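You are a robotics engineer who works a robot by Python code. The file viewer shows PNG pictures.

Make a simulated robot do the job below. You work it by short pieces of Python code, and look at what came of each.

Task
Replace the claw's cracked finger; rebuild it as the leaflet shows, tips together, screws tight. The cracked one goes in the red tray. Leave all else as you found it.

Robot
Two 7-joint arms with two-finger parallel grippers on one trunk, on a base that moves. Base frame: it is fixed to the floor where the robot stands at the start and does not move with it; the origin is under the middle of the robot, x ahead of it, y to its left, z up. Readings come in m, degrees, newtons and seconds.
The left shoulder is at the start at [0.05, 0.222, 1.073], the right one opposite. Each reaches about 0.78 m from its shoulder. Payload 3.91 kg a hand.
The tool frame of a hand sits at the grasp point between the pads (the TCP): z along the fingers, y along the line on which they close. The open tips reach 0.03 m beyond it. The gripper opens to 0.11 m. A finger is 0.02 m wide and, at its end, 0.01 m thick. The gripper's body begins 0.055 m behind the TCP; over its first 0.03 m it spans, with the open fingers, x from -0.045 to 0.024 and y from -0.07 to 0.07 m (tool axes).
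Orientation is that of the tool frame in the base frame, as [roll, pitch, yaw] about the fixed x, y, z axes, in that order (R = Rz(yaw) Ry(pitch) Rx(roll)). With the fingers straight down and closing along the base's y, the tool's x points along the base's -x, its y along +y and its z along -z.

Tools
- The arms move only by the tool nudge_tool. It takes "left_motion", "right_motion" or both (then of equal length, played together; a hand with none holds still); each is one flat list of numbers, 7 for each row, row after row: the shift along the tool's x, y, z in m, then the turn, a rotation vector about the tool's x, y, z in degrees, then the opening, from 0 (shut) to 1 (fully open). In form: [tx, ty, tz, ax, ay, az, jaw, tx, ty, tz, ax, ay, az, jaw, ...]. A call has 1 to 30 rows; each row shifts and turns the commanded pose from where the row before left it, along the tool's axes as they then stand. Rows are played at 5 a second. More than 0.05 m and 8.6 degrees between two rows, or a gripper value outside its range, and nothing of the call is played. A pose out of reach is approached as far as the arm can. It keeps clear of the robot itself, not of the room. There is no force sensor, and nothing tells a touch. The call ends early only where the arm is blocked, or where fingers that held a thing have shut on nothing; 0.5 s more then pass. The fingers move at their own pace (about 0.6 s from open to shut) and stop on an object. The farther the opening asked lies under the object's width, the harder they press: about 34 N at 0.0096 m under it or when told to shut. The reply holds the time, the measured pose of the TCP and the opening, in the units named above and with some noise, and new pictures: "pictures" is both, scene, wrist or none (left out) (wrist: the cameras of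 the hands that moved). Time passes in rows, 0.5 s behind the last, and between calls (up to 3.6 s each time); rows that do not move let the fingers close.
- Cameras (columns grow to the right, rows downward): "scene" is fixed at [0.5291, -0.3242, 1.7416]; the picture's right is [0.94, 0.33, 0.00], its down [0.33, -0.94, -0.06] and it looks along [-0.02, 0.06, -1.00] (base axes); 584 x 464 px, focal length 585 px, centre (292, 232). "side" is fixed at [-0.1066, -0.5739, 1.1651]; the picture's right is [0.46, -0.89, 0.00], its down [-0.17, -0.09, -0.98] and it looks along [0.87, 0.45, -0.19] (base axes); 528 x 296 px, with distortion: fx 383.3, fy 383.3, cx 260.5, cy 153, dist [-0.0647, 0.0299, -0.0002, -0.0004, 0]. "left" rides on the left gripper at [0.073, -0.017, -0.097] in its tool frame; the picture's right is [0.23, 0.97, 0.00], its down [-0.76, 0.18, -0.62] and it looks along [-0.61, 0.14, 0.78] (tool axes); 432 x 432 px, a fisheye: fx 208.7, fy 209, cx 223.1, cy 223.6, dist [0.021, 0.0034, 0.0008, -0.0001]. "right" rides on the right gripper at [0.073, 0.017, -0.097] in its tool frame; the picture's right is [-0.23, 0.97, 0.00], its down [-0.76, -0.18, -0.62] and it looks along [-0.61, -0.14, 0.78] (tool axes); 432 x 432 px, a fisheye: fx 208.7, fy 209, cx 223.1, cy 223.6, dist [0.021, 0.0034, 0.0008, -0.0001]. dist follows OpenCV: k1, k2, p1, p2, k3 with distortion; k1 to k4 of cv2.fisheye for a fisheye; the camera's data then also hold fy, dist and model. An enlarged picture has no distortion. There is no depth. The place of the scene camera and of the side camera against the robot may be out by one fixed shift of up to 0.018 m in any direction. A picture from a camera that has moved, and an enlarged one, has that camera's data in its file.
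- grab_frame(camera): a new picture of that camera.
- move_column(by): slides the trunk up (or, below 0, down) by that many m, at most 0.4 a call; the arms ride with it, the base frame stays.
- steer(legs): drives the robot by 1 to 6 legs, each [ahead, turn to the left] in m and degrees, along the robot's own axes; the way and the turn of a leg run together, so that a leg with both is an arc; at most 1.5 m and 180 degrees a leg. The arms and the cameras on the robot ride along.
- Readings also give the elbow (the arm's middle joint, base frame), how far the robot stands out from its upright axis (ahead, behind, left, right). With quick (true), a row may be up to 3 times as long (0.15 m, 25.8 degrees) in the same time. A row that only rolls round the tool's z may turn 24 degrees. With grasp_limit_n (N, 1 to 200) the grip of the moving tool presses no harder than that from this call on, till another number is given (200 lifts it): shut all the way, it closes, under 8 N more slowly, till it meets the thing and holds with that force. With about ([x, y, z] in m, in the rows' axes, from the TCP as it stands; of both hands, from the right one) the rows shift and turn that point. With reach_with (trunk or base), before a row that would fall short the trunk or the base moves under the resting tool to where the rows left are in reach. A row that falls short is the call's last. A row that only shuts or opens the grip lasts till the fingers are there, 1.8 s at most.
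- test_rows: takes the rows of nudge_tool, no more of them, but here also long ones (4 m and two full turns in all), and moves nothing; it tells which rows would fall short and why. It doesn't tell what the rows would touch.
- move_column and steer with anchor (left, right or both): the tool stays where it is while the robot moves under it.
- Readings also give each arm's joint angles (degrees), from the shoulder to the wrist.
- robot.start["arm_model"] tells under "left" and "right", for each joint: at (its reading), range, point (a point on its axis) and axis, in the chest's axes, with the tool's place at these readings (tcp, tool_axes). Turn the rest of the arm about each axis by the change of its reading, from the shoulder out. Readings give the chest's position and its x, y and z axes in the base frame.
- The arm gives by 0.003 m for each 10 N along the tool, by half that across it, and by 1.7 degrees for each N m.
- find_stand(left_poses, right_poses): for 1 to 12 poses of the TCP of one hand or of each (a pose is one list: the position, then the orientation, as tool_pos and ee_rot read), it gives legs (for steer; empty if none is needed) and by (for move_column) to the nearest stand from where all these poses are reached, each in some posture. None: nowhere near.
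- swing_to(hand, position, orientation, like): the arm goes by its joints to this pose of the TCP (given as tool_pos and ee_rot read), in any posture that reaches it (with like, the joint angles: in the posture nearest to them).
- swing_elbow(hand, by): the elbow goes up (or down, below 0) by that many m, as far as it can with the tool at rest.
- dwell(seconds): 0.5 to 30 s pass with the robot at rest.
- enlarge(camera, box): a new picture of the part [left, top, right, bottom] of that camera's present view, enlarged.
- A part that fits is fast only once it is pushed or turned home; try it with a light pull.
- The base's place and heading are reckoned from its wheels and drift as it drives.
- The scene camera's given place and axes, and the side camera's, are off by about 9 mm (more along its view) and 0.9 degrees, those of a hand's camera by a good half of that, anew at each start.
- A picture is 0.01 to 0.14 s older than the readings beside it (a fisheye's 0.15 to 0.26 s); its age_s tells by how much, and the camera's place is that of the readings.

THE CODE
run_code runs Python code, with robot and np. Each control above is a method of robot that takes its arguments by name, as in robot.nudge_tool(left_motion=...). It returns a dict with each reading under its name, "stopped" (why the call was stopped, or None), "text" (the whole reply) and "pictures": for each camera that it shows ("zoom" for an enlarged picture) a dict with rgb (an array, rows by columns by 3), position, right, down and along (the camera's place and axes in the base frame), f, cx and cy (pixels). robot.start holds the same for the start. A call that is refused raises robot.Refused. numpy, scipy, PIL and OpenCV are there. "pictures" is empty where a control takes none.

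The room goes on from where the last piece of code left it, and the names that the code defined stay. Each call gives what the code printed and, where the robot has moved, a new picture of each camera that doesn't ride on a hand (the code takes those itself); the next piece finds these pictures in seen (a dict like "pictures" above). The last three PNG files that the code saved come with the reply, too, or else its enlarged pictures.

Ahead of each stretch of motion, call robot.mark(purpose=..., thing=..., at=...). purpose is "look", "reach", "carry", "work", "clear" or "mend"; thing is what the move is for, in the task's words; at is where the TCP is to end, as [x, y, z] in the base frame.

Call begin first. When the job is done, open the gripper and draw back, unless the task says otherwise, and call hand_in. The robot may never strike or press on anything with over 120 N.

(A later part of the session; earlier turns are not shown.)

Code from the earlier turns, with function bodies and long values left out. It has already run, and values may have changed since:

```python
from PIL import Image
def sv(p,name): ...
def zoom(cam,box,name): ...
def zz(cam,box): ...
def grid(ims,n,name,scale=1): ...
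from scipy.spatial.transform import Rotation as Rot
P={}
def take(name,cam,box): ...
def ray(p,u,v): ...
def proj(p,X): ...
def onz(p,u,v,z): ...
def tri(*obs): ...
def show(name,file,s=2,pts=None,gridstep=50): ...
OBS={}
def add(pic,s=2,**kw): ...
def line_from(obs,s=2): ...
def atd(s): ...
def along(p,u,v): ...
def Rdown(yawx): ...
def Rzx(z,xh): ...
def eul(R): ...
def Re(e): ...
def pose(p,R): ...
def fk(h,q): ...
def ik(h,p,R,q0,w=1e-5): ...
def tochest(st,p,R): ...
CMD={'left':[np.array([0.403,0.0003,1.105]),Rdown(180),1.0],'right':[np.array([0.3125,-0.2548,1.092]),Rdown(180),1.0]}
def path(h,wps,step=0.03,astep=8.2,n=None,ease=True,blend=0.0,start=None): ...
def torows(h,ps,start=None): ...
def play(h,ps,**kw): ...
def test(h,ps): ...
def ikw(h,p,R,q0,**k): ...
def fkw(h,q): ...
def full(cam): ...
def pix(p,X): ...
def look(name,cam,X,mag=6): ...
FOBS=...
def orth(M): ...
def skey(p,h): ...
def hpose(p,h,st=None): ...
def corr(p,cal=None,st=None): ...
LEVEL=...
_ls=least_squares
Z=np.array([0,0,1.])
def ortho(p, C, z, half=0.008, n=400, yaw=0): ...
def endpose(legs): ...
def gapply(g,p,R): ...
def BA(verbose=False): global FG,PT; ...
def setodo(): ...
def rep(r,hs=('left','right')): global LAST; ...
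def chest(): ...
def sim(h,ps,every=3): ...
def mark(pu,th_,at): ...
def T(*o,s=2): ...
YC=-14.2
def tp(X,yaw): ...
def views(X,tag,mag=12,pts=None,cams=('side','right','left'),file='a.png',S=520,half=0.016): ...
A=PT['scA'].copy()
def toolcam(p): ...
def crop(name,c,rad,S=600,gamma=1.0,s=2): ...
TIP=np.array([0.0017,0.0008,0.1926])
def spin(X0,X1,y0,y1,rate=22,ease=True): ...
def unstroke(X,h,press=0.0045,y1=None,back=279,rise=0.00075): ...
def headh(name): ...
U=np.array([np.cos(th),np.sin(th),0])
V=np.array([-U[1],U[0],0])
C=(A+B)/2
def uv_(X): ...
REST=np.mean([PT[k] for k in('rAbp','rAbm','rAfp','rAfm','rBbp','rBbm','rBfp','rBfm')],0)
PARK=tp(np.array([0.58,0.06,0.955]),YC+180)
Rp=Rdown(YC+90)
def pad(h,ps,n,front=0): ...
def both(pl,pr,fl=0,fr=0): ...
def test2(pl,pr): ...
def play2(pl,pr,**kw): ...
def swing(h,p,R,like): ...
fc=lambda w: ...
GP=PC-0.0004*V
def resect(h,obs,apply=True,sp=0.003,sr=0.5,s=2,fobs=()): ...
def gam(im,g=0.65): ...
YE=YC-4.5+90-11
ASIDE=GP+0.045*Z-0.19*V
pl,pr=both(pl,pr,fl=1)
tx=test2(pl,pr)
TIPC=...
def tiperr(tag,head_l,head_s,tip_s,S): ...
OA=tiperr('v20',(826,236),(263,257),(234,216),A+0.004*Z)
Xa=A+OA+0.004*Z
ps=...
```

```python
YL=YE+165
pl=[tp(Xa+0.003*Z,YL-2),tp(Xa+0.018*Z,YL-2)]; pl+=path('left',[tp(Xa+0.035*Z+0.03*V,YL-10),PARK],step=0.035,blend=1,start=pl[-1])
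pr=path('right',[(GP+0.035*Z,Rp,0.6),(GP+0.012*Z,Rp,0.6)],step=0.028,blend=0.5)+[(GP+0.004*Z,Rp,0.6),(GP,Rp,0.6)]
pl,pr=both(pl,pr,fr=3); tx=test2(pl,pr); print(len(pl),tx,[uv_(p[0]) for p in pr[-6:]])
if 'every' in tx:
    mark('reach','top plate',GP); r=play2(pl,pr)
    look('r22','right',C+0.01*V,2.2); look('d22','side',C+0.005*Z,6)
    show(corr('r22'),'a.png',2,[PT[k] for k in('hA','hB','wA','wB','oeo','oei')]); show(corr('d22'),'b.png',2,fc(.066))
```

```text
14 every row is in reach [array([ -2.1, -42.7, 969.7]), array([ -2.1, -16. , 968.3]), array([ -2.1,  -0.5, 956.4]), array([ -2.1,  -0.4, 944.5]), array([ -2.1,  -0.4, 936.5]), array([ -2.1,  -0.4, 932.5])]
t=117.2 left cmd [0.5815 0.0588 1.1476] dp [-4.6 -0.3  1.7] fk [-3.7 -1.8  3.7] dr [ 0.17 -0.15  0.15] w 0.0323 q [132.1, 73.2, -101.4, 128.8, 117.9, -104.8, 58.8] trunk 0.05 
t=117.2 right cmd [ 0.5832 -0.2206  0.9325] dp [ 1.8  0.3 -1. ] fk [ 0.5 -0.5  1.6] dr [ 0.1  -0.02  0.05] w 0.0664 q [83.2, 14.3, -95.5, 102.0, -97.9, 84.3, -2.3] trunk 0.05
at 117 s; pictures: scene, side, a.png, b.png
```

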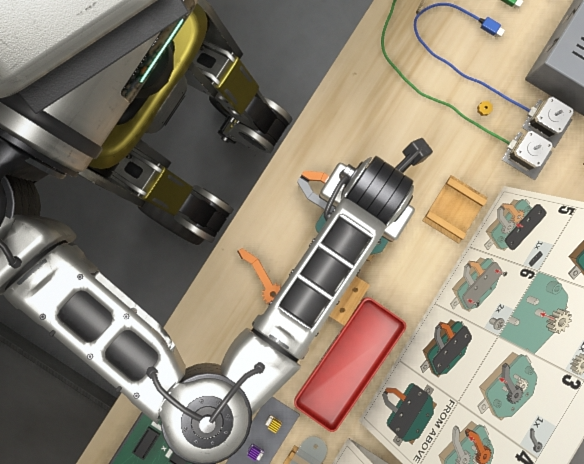

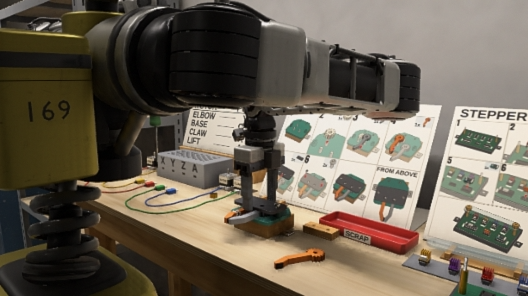

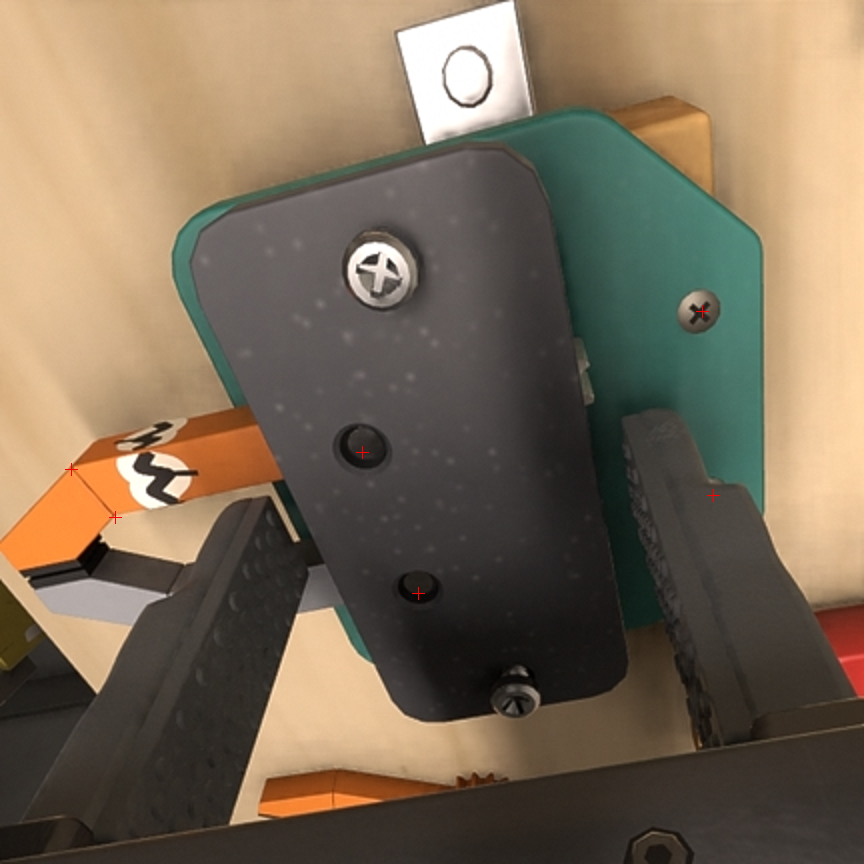

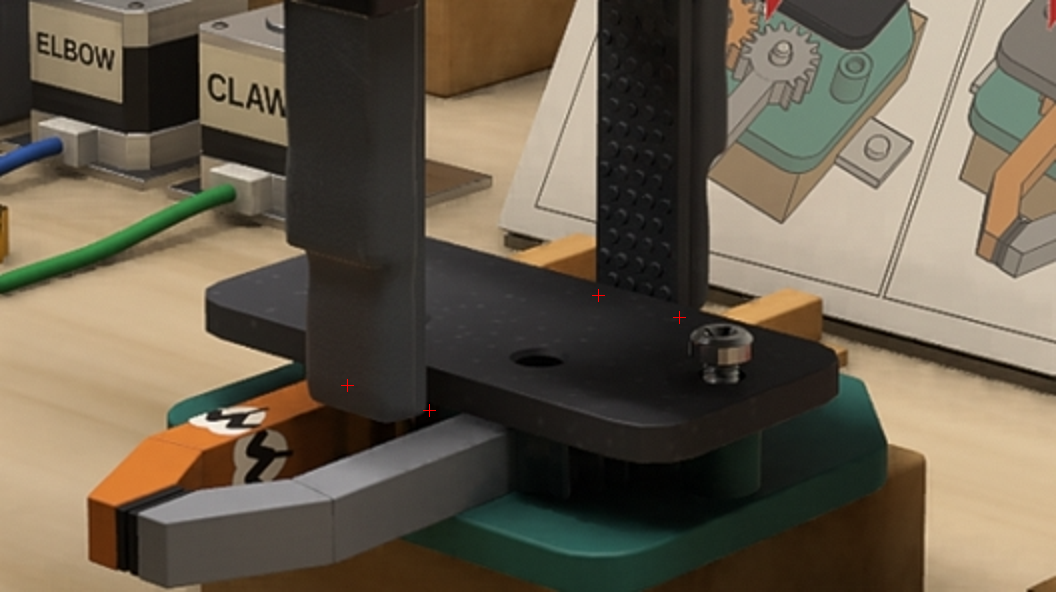

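```python
r=play('right',[(GP,Rp,0.0)],grasp_limit_n=30)
look('r23','right',C+0.01*V,2.2); look('d23','side',C+0.005*Z,6)
mark('carry','top plate',REST+0.031*Z)
r=play('right',[(GP+z*Z,Rp,0.0) for z in(0.0015,0.004,0.007,0.010,0.013)])
look('r24','right',C+0.01*V+0.013*Z,2.2); look('d24','side',C+0.005*Z,6)
grid([P['r23']['rgb'],P['r24']['rgb']],2,'a.png',1.7); grid([gam(P['d24']['rgb'])],1,'b.png',2)
```

```text
t=118.1 right cmd [ 0.5832 -0.2206  0.9325] dp [ 1.7  0.1 -1.1] fk [ 0.5 -0.5  1.6] dr [ 0.1  -0.02  0.05] w 0.0553 q [83.2, 14.3, -95.5, 102.0, -97.9, 84.3, -2.3] trunk 0.05 
t=119.5 right cmd [ 0.5832 -0.2206  0.9455] dp [ 0.2 -0.9  2.8] fk [ 1.5 -1.   3.5] dr [ 0.1  -0.02  0.05] w 0.0554 q [84.6, 14.5, -94.2, 102.5, -96.4, 85.6, -2.2] trunk 0.05
at 120 s; pictures: scene, side, a.png, b.png
```

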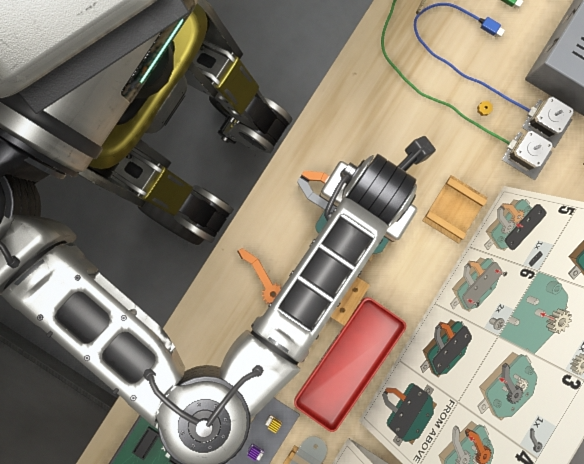

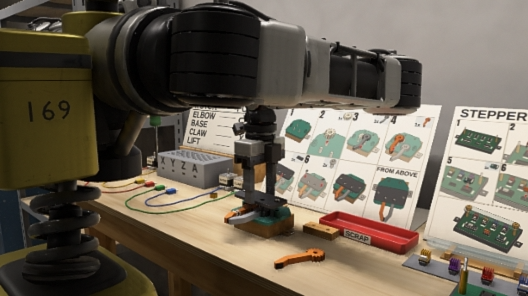

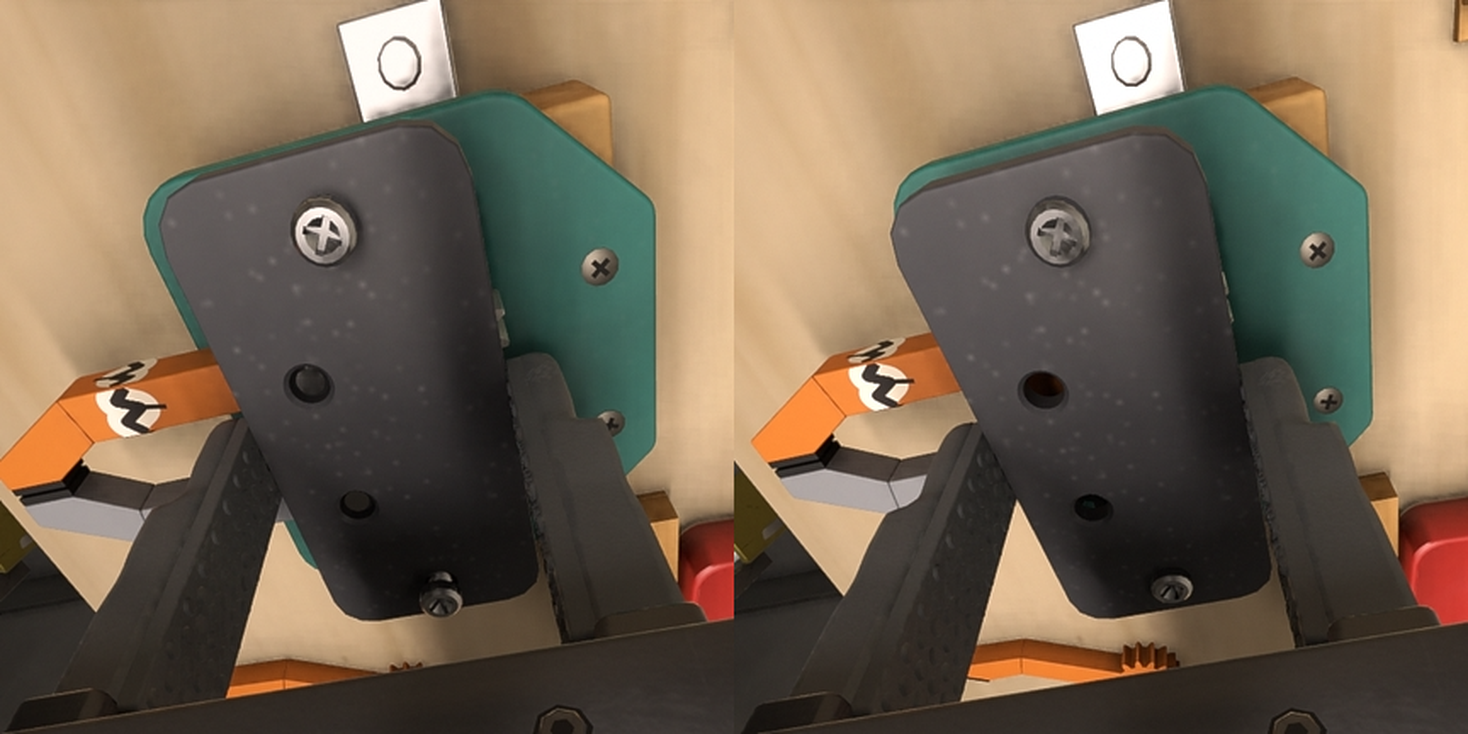

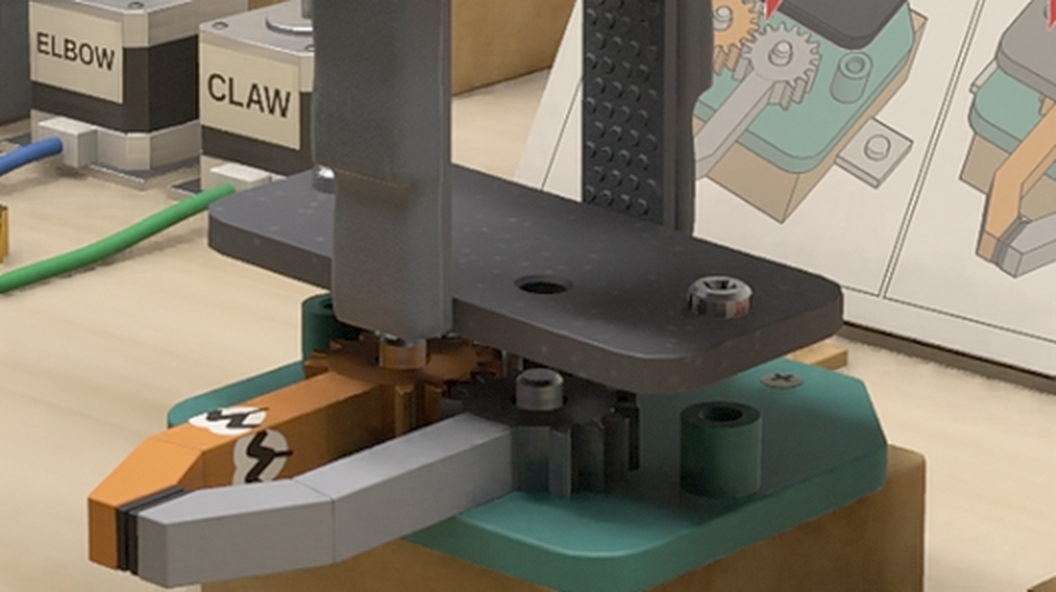

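```python
GR=REST-0.003*U; GR[2]=0.8929
up=GR.copy(); up[2]=0.95
ps=path('right',[(GP+0.024*Z+0.004*U,Rp,0.0),(up,Rp,0.0),(GR+0.004*Z,Rp,0.0)],step=0.02,blend=1.3)
tx=test('right',ps); print(len(ps),tx)
if 'every' in tx:
    r=play('right',ps)
    look('r25','right',REST+0.01*V,2.2); look('l25','left',REST,6); look('d25','side',REST,8)
    rl=[PT[k] for k in('rAbp','rAbm','rAfp','rAfm','rBbp','rBbm','rBfp','rBfm','rfp','wA','wB')]
    show(corr('r25'),'a.png',2,rl); show(corr('l25'),'b.png',2); show(corr('d25'),'c.png',2,fc(.0553))
```

```text
12 every row is in reach
t=122.4 right cmd [ 0.726  -0.1639  0.8969] dp [ 0.1  0.5 -0.3] fk [ 1.2 -0.9  1.6] dr [ 0.1  -0.02  0.05] w 0.0554 q [79.2, -13.7, -95.1, 44.3, -95.6, 80.7, -31.8] trunk 0.05
at 122 s; pictures: scene, side, a.png, b.png, c.png
```

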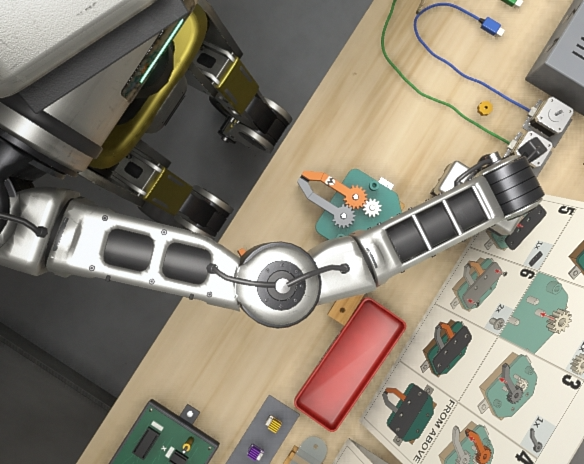

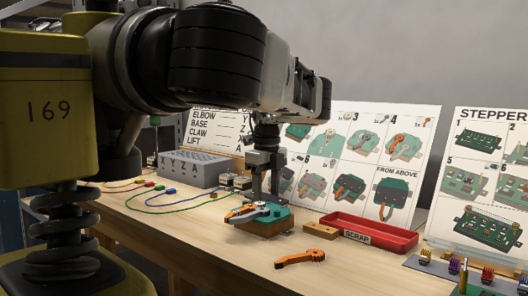

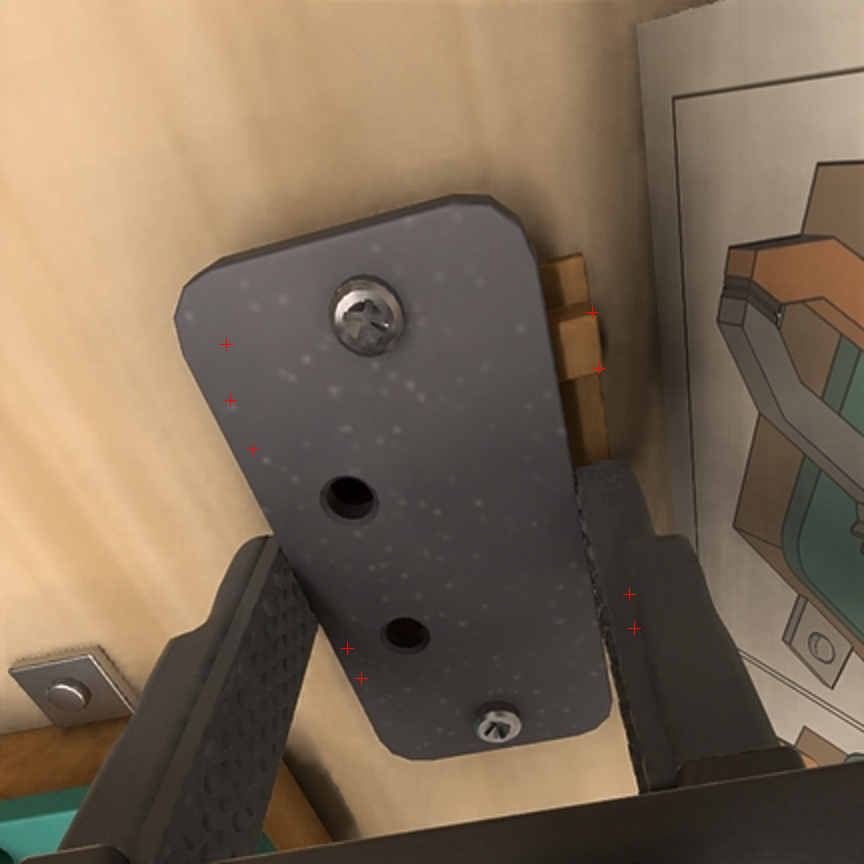

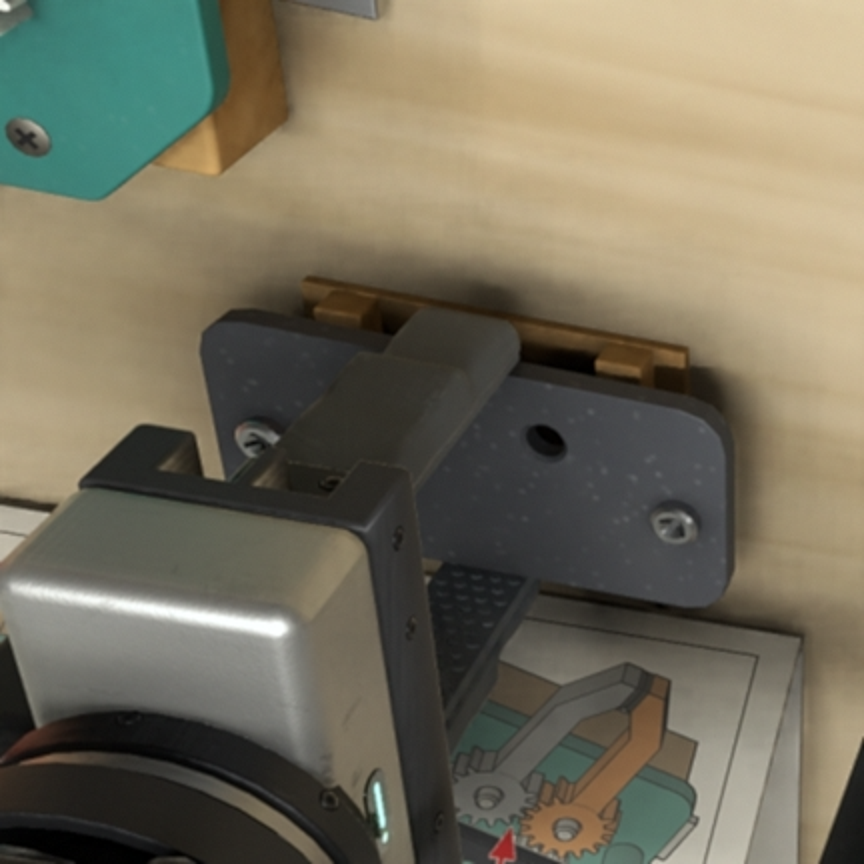

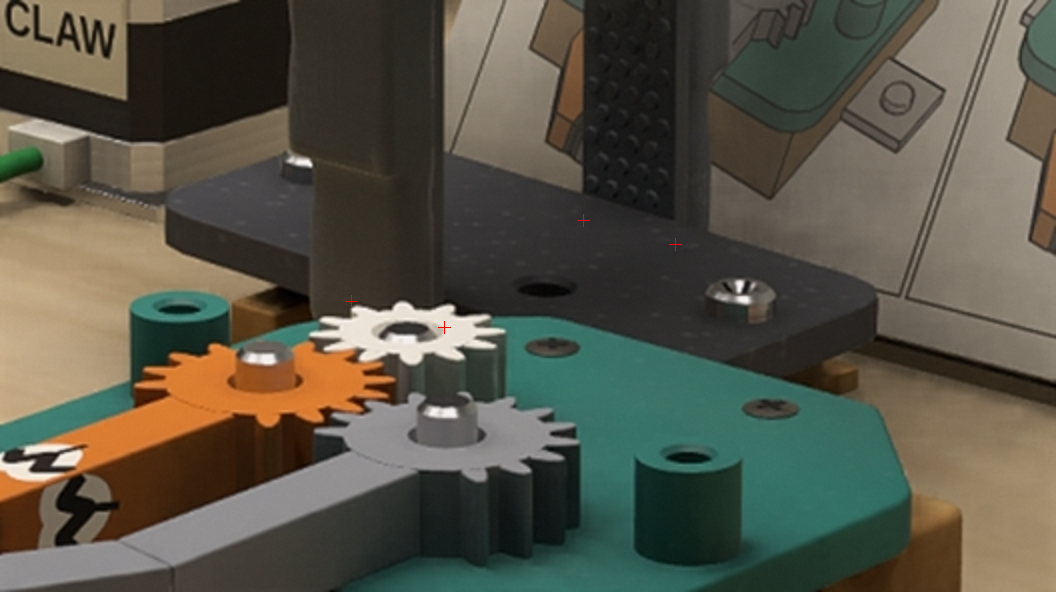

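```python
look('s25','scene',PT['hA']-0.02*U,5)
r=play('right',[(GR+0.0015*Z,Rp,0.0),(GR-0.0003*Z,Rp,0.0),(GR-0.0003*Z,Rp,0.0),(GR-0.0003*Z,Rp,0.59)])
look('r26','right',REST+0.01*V,2.2)
PIN=C-0.0142*U+0.01635*V; PIN[2]=0.900
Rf=Rdown(YC); GF=PIN-0.034*U; GF[2]=0.9208
mark('reach','cracked finger',GF)
ps=path('right',[(GR+0.03*Z,Rp,0.59),(GR+0.065*Z-0.025*U-0.01*V,Rdown(YC+78),0.55),(GF+0.04*Z,Rdown(YC+2),0.2),(GF+0.015*Z,Rf,0.2)],step=0.025,blend=0.8)
tx=test('right',ps); print(len(ps),tx,[uv_(p[0]) for p in ps[:5]])
if 'every' in tx:
    r=play('right',ps)
    look('r27','right',PIN+0.005*U-0.008*V,2.6); look('d27','side',PIN-0.02*U,6)
    show(corr('r27'),'a.png',2,[PT[k] for k in('wA','wB','oeo','oei','geo','gei')]+[PIN,PIN+0.0055*Z,PIN+0.0055*Z-0.0327*V]+fc(.022)); show(corr('d27'),'b.png',2,fc(.022))
    Image.fromarray(ortho('s25',C-0.03*U,0.9,half=0.075,n=900,yaw=YC)).save('c.png')
```

```text
t=123.5 right cmd [ 0.726  -0.1639  0.8926] dp [-0.4 -0.2  1.2] fk [ 0.  -0.5  1.9] dr [-0.24  0.27  0.05] w 0.0652 q [78.8, -14.0, -95.4, 43.9, -95.8, 80.6, -31.8] trunk 0.05 
15 every row is in reach [array([122.5,  89.6, 905.6]), array([117.3,  87.5, 927.3]), array([105.5,  82.7, 946.1]), array([ 91.4,  76.9, 956.6]), array([ 76.7,  70.5, 958.3])]
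t=126.9 right cmd [ 0.5426 -0.1931  0.9358] dp [ 1.3 -0.4  0.1] fk [ 0.5 -0.7  2.6] dr [ 0.1  -0.02 -0.25] w 0.0231 q [81.2, 11.6, -94.0, 108.9, -100.1, 87.2, 97.5] trunk 0.05
at 127 s; pictures: scene, side, a.png, b.png, c.png
```

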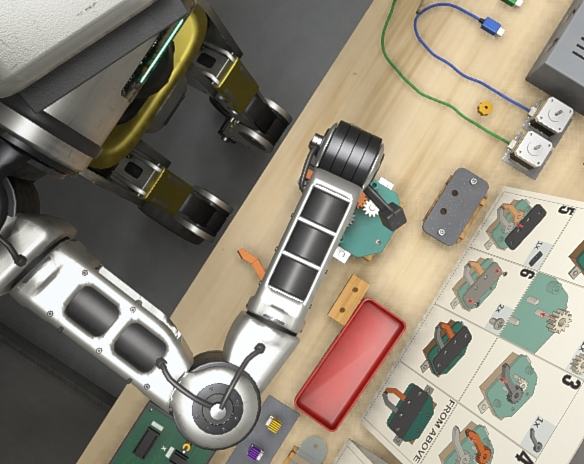

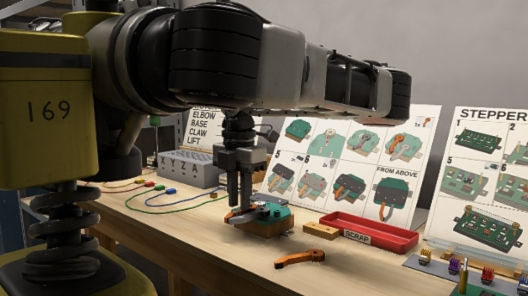

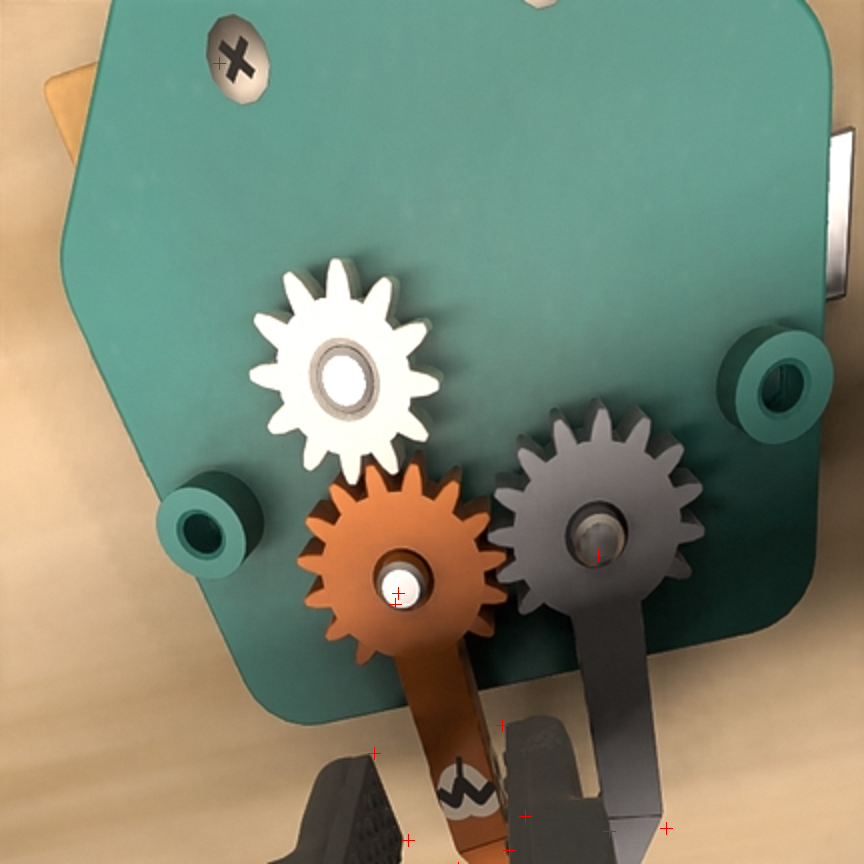

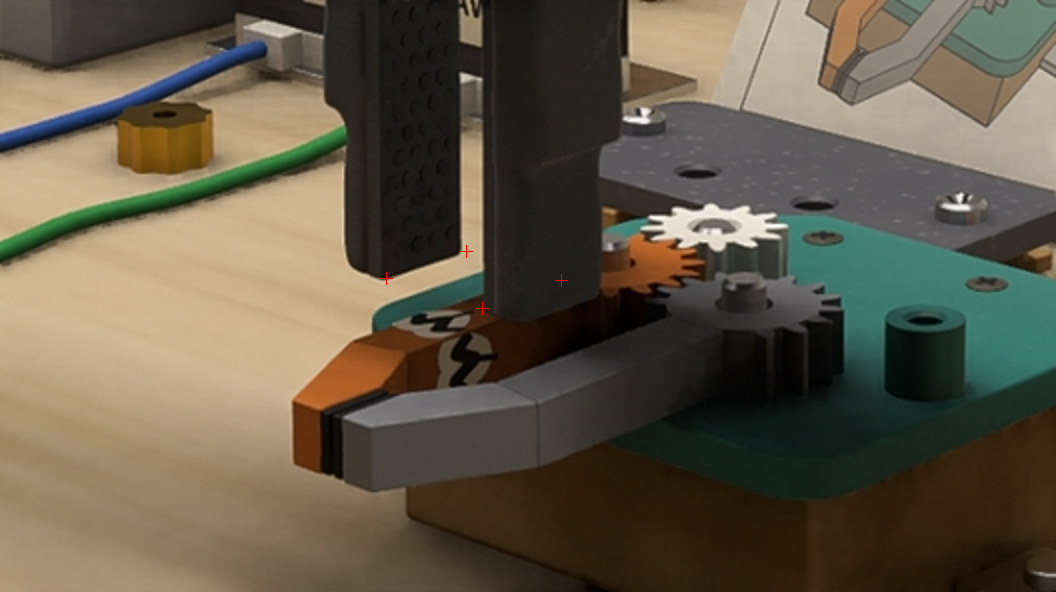

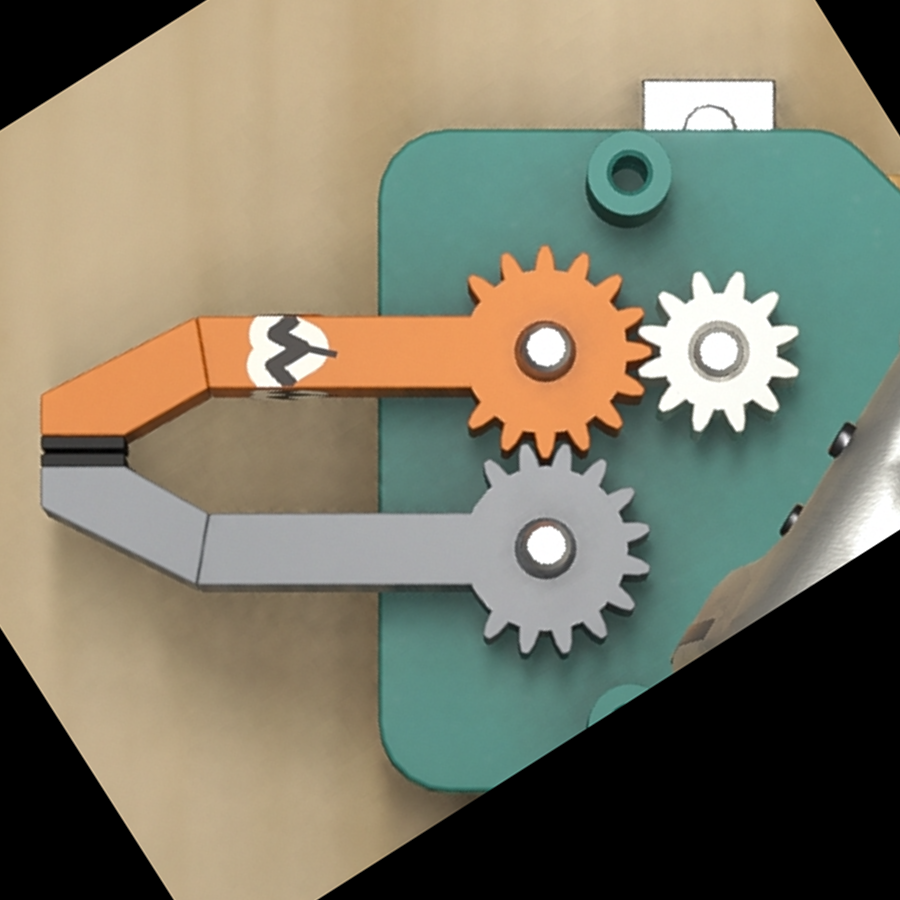

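```python
def from_ortho(pic,c,z,half,n,u,v):
    X=np.array([c[0],c[1],z])+(u/n*2*half-half)*U-(v/n*2*half-half)*V; return tuple(proj(corr(pic),X)*2)
add('s25',**{k:from_ortho('s25',C-0.03*U,0.9,0.075,900,*uv) for k,uv in dict(pA=(546,347),pB=(546,545),pC=(718,350),tA=(629,172)).items()})
add('d25',pA=(265,346),pB=(447,398),tA=(179,306),tB=(688,455),wA=(552,345),wB=(771,407))
add('r27',pA=(401,590),pB=(601,543),pC=(343,380),tA=(201,532),tB=(782,385),wA=(237,59),geo=(663,815),gei=(605,818))
for sx,sy,u,v in((-1,-1,383,279),(1,-1,461,254)): FOBS.append(('d27','right',sx,sy,.0231,u/2,v/2))
for sx,sy,u,v in((1,-1,369,754),(1,1,506,722)): FOBS.append(('r27','right',sx,sy,.0231,u/2,v/2))
LEVEL+= [['pA','pB'],['tA','tB'],['wA','wB']]
g=BA(); print({k:uv_(PT[k]) for k in('pA','pB','pC','tA','tB','wA','oeo','oei')})
```

```text
scene [ 2.0444 -2.3079 -8.3857] [-0.0956 -0.7662  1.0163]
side [  5.8296  -3.103  -13.8505] [0.094  0.0199 0.0724]
left [-0.7948  1.9443 -2.7352] [0.0661 1.0095 0.8813]
right [ 7.5178 -1.3757  2.8021] [-0.0058  0.9858  0.4851]
FG [0.0099 0.0009 0.0293] g [-1.0113  0.4463 -0.1245] 0.20058431971144114
left [0.403  0.0003 1.105 ] [0.04 0.23 0.12] [-0.05  0.17  0.07]
left [0.448 0.005 0.902] [-0.69 -0.02  0.52] [ 0.09  0.14 -0.24]
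left [ 0.5961 -0.1762  1.1597] [ 0.19 -0.24 -0.3 ] [-0.02 -0.06 -0.08]
right [ 0.3125 -0.2548  1.092 ] [ 0.67 -0.18 -0.64] [-0.03 -0.07 -0.  ]
right [ 0.4618 -0.4621  1.2087] [ 0.46 -0.24 -0.37] [-0.19 -0.16 -0.28]
right [ 0.5426 -0.1931  0.9358] [-0.57  0.61  1.6 ] [-0.16 -0.18  0.35]
right [ 0.5833 -0.2202  0.9483] [-0.08 -0.12 -0.98] [-0.07 -0.06 -0.12]
rms 0.8386974867733084 [(('d27', 1, -1), -4.5), (('r4', 'rAfp'), 3.4), (('r4', 'rBfp'), 3.3), (('l1_claw', 'oto'), 3.3), (('d27', -1, -1), -3.3), (('d27', -1, -1), -3.0)]
scA [ 0.5961 -0.176   0.912 ]
scB [ 0.5735 -0.2653  0.912 ]
hA [ 0.575  -0.2013  0.9084]
hB [ 0.5671 -0.233   0.9084]
bA [ 0.6198 -0.3297  0.8642]
bB [ 0.6111 -0.3646  0.8642]
sh [ 0.5043 -0.3749  0.8606]
oeo [ 0.5204 -0.1817  0.9002]
speck [ 0.5232 -0.3199  0.8488]
rAfp [ 0.705  -0.1229  0.8617]
{'pA': array([-14.6,  16.2, 905.7]), 'pB': array([-14.5, -16.5, 905.8]), 'pC': array([ 14.1,  16.3, 900.9]), 'tA': array([ -0.5,  45.8, 901.2]), 'tB': array([ -0.1, -45.6, 901. ]), 'wA': array([ 49.3,  19.8, 888.9]), 'oeo': array([-72.5,  21.9, 900.2]), 'oei': array([-70.4,  10.3, 900.1])}
at 127 s; pictures: none, as the robot has not moved
```

```python
r=robot.dwell(seconds=0.5); rep(r)
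look('r28','right',PIN+0.005*U-0.008*V,2.6); look('d28','side',PIN-0.02*U,6)
show(corr('r28',st={}),'a.png',2,[PT[k] for k in('wA','wB','oeo','oei','geo','gei','pA','pB','pC','tA','tB')]); show(corr('d28'),'b.png',2)
print([(P[n]['f'],P[n]['cx'],P[n]['cy'],P[n]['age_s']) for n in('r27','r28','d27','d28')])
```

```text
t=127.4 left cmd [0.5795 0.0593 1.1475] dp [-2.6 -0.9  1.8] fk [-1.7 -2.2  3.8] dr [ 0.17 -0.15 -0.05] w 0.0323 q [132.1, 73.2, -101.4, 128.8, 117.9, -104.8, 58.8] trunk 0.05 
t=127.4 right cmd [ 0.5415 -0.1927  0.9357] dp [ 2.4 -0.7  0.3] fk [ 1.6 -1.   2.7] dr [ 0.29 -0.07 -0.35] w 0.0231 q [81.2, 11.6, -94.0, 108.9, -100.1, 87.2, 97.3] trunk 0.05 
[(380.8, 253.4, 442.0, 0.22), (381.6, 250.7, 442.1, 0.231), (2291.0, 363.1, -185.0, 0.045), (2291.0, 363.1, -185.0, 0.09)]
at 127 s; pictures: scene, side, a.png, b.png
```

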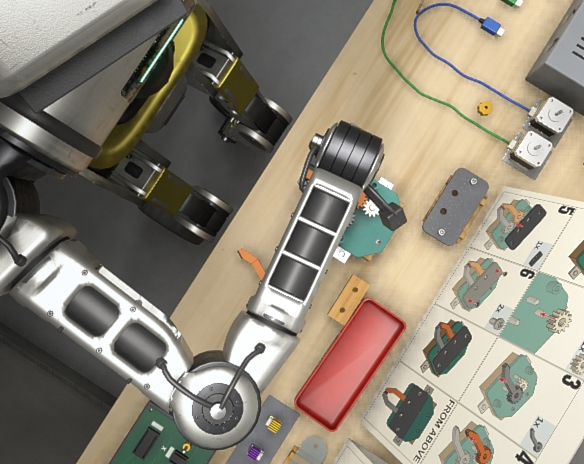

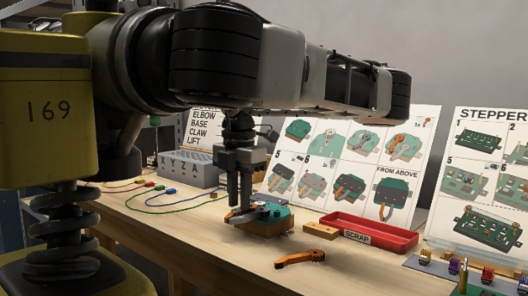

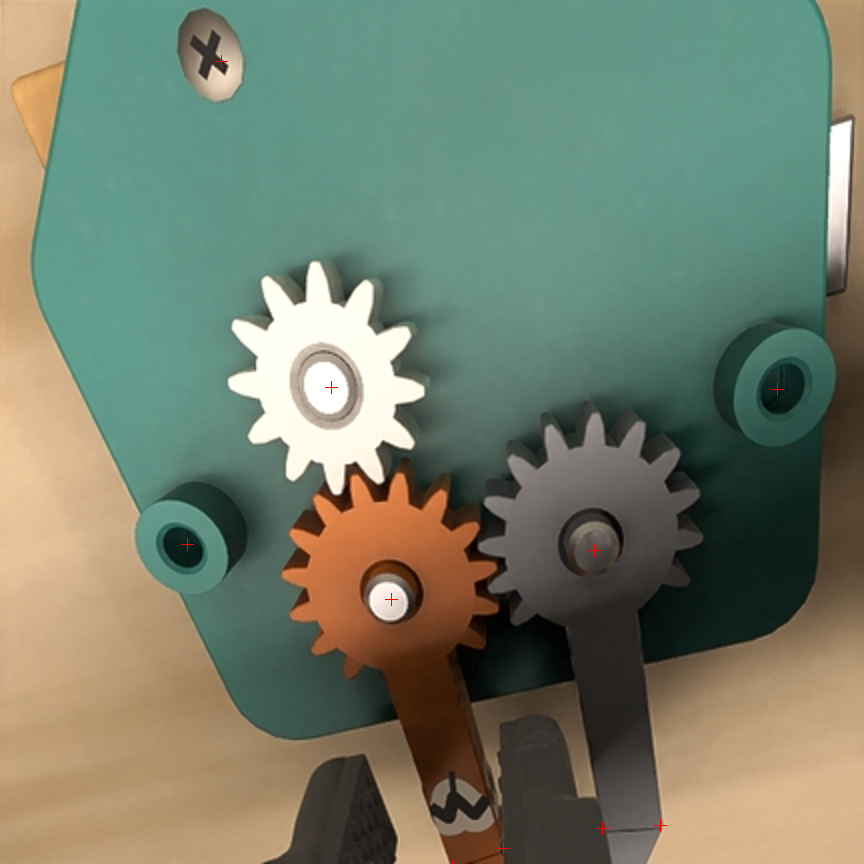

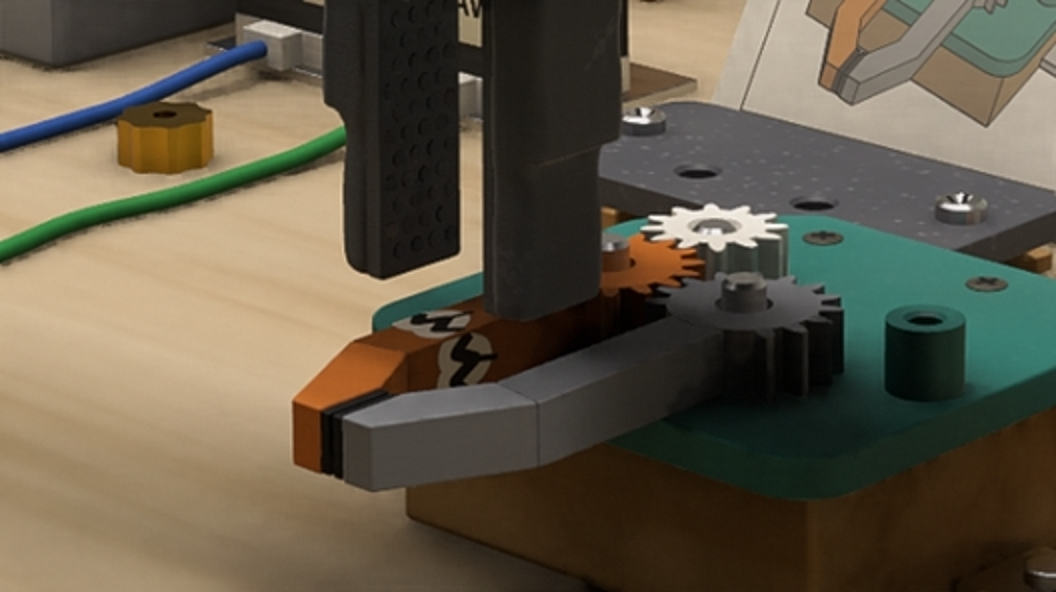

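```python
for k in [k for k in OBS if k[0] in('r27','r14')]: del OBS[k]
add('r28',pA=(388,602),pB=(595,550),pC=(325,387),tA=(182,545),tB=(782,388),wA=(209,55),geo=(661,827),gei=(602,831))
FOBS[:]=[o for o in FOBS if o[0] not in('d27','r27')]
for sx,sy,u,v in((-1,-1,382,279),(1,-1,460,254)): FOBS.append(('d28','right',sx,sy,.0231,u/2,v/2))
for sx,sy,u,v in((1,-1,363,754),(1,1,501,722)): FOBS.append(('r28','right',sx,sy,.0231,u/2,v/2))
g=BA(); print({k:uv_(PT[k]) for k in('pA','pB','pC','tA','tB','wA','oeo','oei','scA','scB')}); t,R=hpose(P['r28'],'right'); print(uv_(t),uv_(CMD['right'][0]),eul(R),eul(CMD['right'][1]))
```

```text
scene [ 1.122  -3.6137 -8.8695] [-0.1994 -0.6842  1.0204]
side [  5.6118  -2.4684 -13.7687] [ 0.1462  0.0448 -0.0233]
left [-0.795   1.8751 -2.5891] [0.0667 1.0124 0.8571]
right [ 8.0115 -2.3495  3.4582] [-0.2763  0.8337  0.5038]
FG [0.0098 0.0009 0.0294] g [ 0.461  -0.3117 -0.3089] -0.20511288969809682
left [0.403  0.0003 1.105 ] [0.01 0.21 0.16] [-0.07  0.11  0.06]
left [0.448 0.005 0.902] [-0.46 -0.03  0.32] [ 0.07  0.05 -0.25]
left [ 0.5949 -0.1757  1.1595] [ 0.18 -0.12  0.18] [-0.02 -0.04  0.04]
right [ 0.3125 -0.2548  1.092 ] [ 0.47 -0.15 -0.41] [0.06 0.03 0.08]
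right [ 0.4616 -0.4621  1.2085] [ 0.1   0.02 -0.02] [ 0.   -0.13 -0.05]
right [ 0.5415 -0.1927  0.9357] [-0.07 -0.    0.07] [ 0.02 -0.01  0.02]
right [ 0.5823 -0.2198  0.9482] [-0.2   0.1  -0.34] [ 0.01  0.   -0.03]
rms 0.6730208132485926 [(('r4', 'rBfp'), 3.3), (('r4', 'rAfp'), 3.2), (('l1_claw', 'oto'), 3.1), (('r4', 'rAbm'), -2.6), (('s_claw', 'oto'), 2.4), (('l_fin', 'sei'), -2.0)]
scA [ 0.5966 -0.1761  0.9121]
scB [ 0.5739 -0.2655  0.9121]
hA [ 0.5755 -0.2015  0.9084]
hB [ 0.5675 -0.2332  0.9084]
bA [ 0.6203 -0.3299  0.8644]
bB [ 0.6116 -0.3649  0.8644]
sh [ 0.5048 -0.3752  0.8606]
oeo [ 0.5209 -0.1818  0.9001]
speck [ 0.5236 -0.3201  0.8489]
rAfp [ 0.7056 -0.123   0.8619]
{'pA': array([-14.2,  16.2, 905.8]), 'pB': array([-14.1, -16.7, 905.9]), 'pC': array([ 14.6,  16.5, 900.8]), 'tA': array([ -0.1,  45.9, 901.3]), 'tB': array([ -0. , -46.1, 901.3]), 'wA': array([ 49.9,  20. , 889. ]), 'oeo': array([-72. ,  21.9, 900.1]), 'oei': array([-70. ,  10.3, 900. ]), 'scA': array([ -0. ,  46. , 912.1]), 'scB': array([ -0.1, -46.2, 912.1])}
[-48.8  16.3 935.4] [-48.8  16.4 935.4] [-179.982936284123, -0.0011547263348970292, -14.180579999873476] [180.0, 0.0, -14.204528569986655]
at 127 s; pictures: none, as the robot has not moved
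```

```python
PIN=PT['pA'].copy(); PIN[2]=0.900; GF=PIN-0.034*U; GF[2]=0.9208
r=play('right',path('right',[(GF,Rf,0.2)],n=3)+[(GF,Rf,0.0)],grasp_limit_n=25)
look('r29','right',PIN+0.005*U-0.008*V,2.3); look('d29','side',PIN-0.02*U,6)
mark('carry','cracked finger',[0.64,-0.42,0.885])
r=play('right',[(GF+z*Z,Rf,0.0) for z in(0.002,0.006,0.011,0.017,0.023,0.028,0.03)])
look('r30','right',PIN+0.005*U-0.008*V+0.015*Z,2.3); look('d30','side',PIN-0.02*U+0.01*Z,6)
grid([P['r29']['rgb'],P['r30']['rgb']],2,'a.png',1.7); grid([gam(P['d29']['rgb']),gam(P['d30']['rgb'])],1,'b.png',2)
for uv in ((369,297),(409,322),(335,432),(293,405)): print(uv_(onz(corr('scene0'),*uv,.874)))
look('d30t','side',np.array([.64,-.44,.86]),4); show('d30t','c.png')
```

```text
t=129.4 right cmd [ 0.5425 -0.1932  0.9208] dp [ 0.5 -0.5  1.8] fk [ 1.3 -1.1  3. ] dr [ 0.29 -0.07 -0.15] w 0.0113 q [79.8, 11.6, -95.4, 108.1, -101.9, 85.9, 96.9] trunk 0.05 
t=131.1 right cmd [ 0.5425 -0.1932  0.9508] dp [-0.1  0.2  2. ] fk [ 0.8 -0.6  2.9] dr [ 0.29 -0.07 -0.15] w 0.0113 q [82.5, 11.7, -92.3, 109.4, -98.2, 88.6, 97.5] trunk 0.05 
[ 82.7 -95.6 874. ]
[152.2 -95.  874. ]
[ 145.4 -289.9  874. ]
[  72.4 -290.2  874. ]
at 131 s; pictures: scene, side, a.png, b.png, c.png
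```

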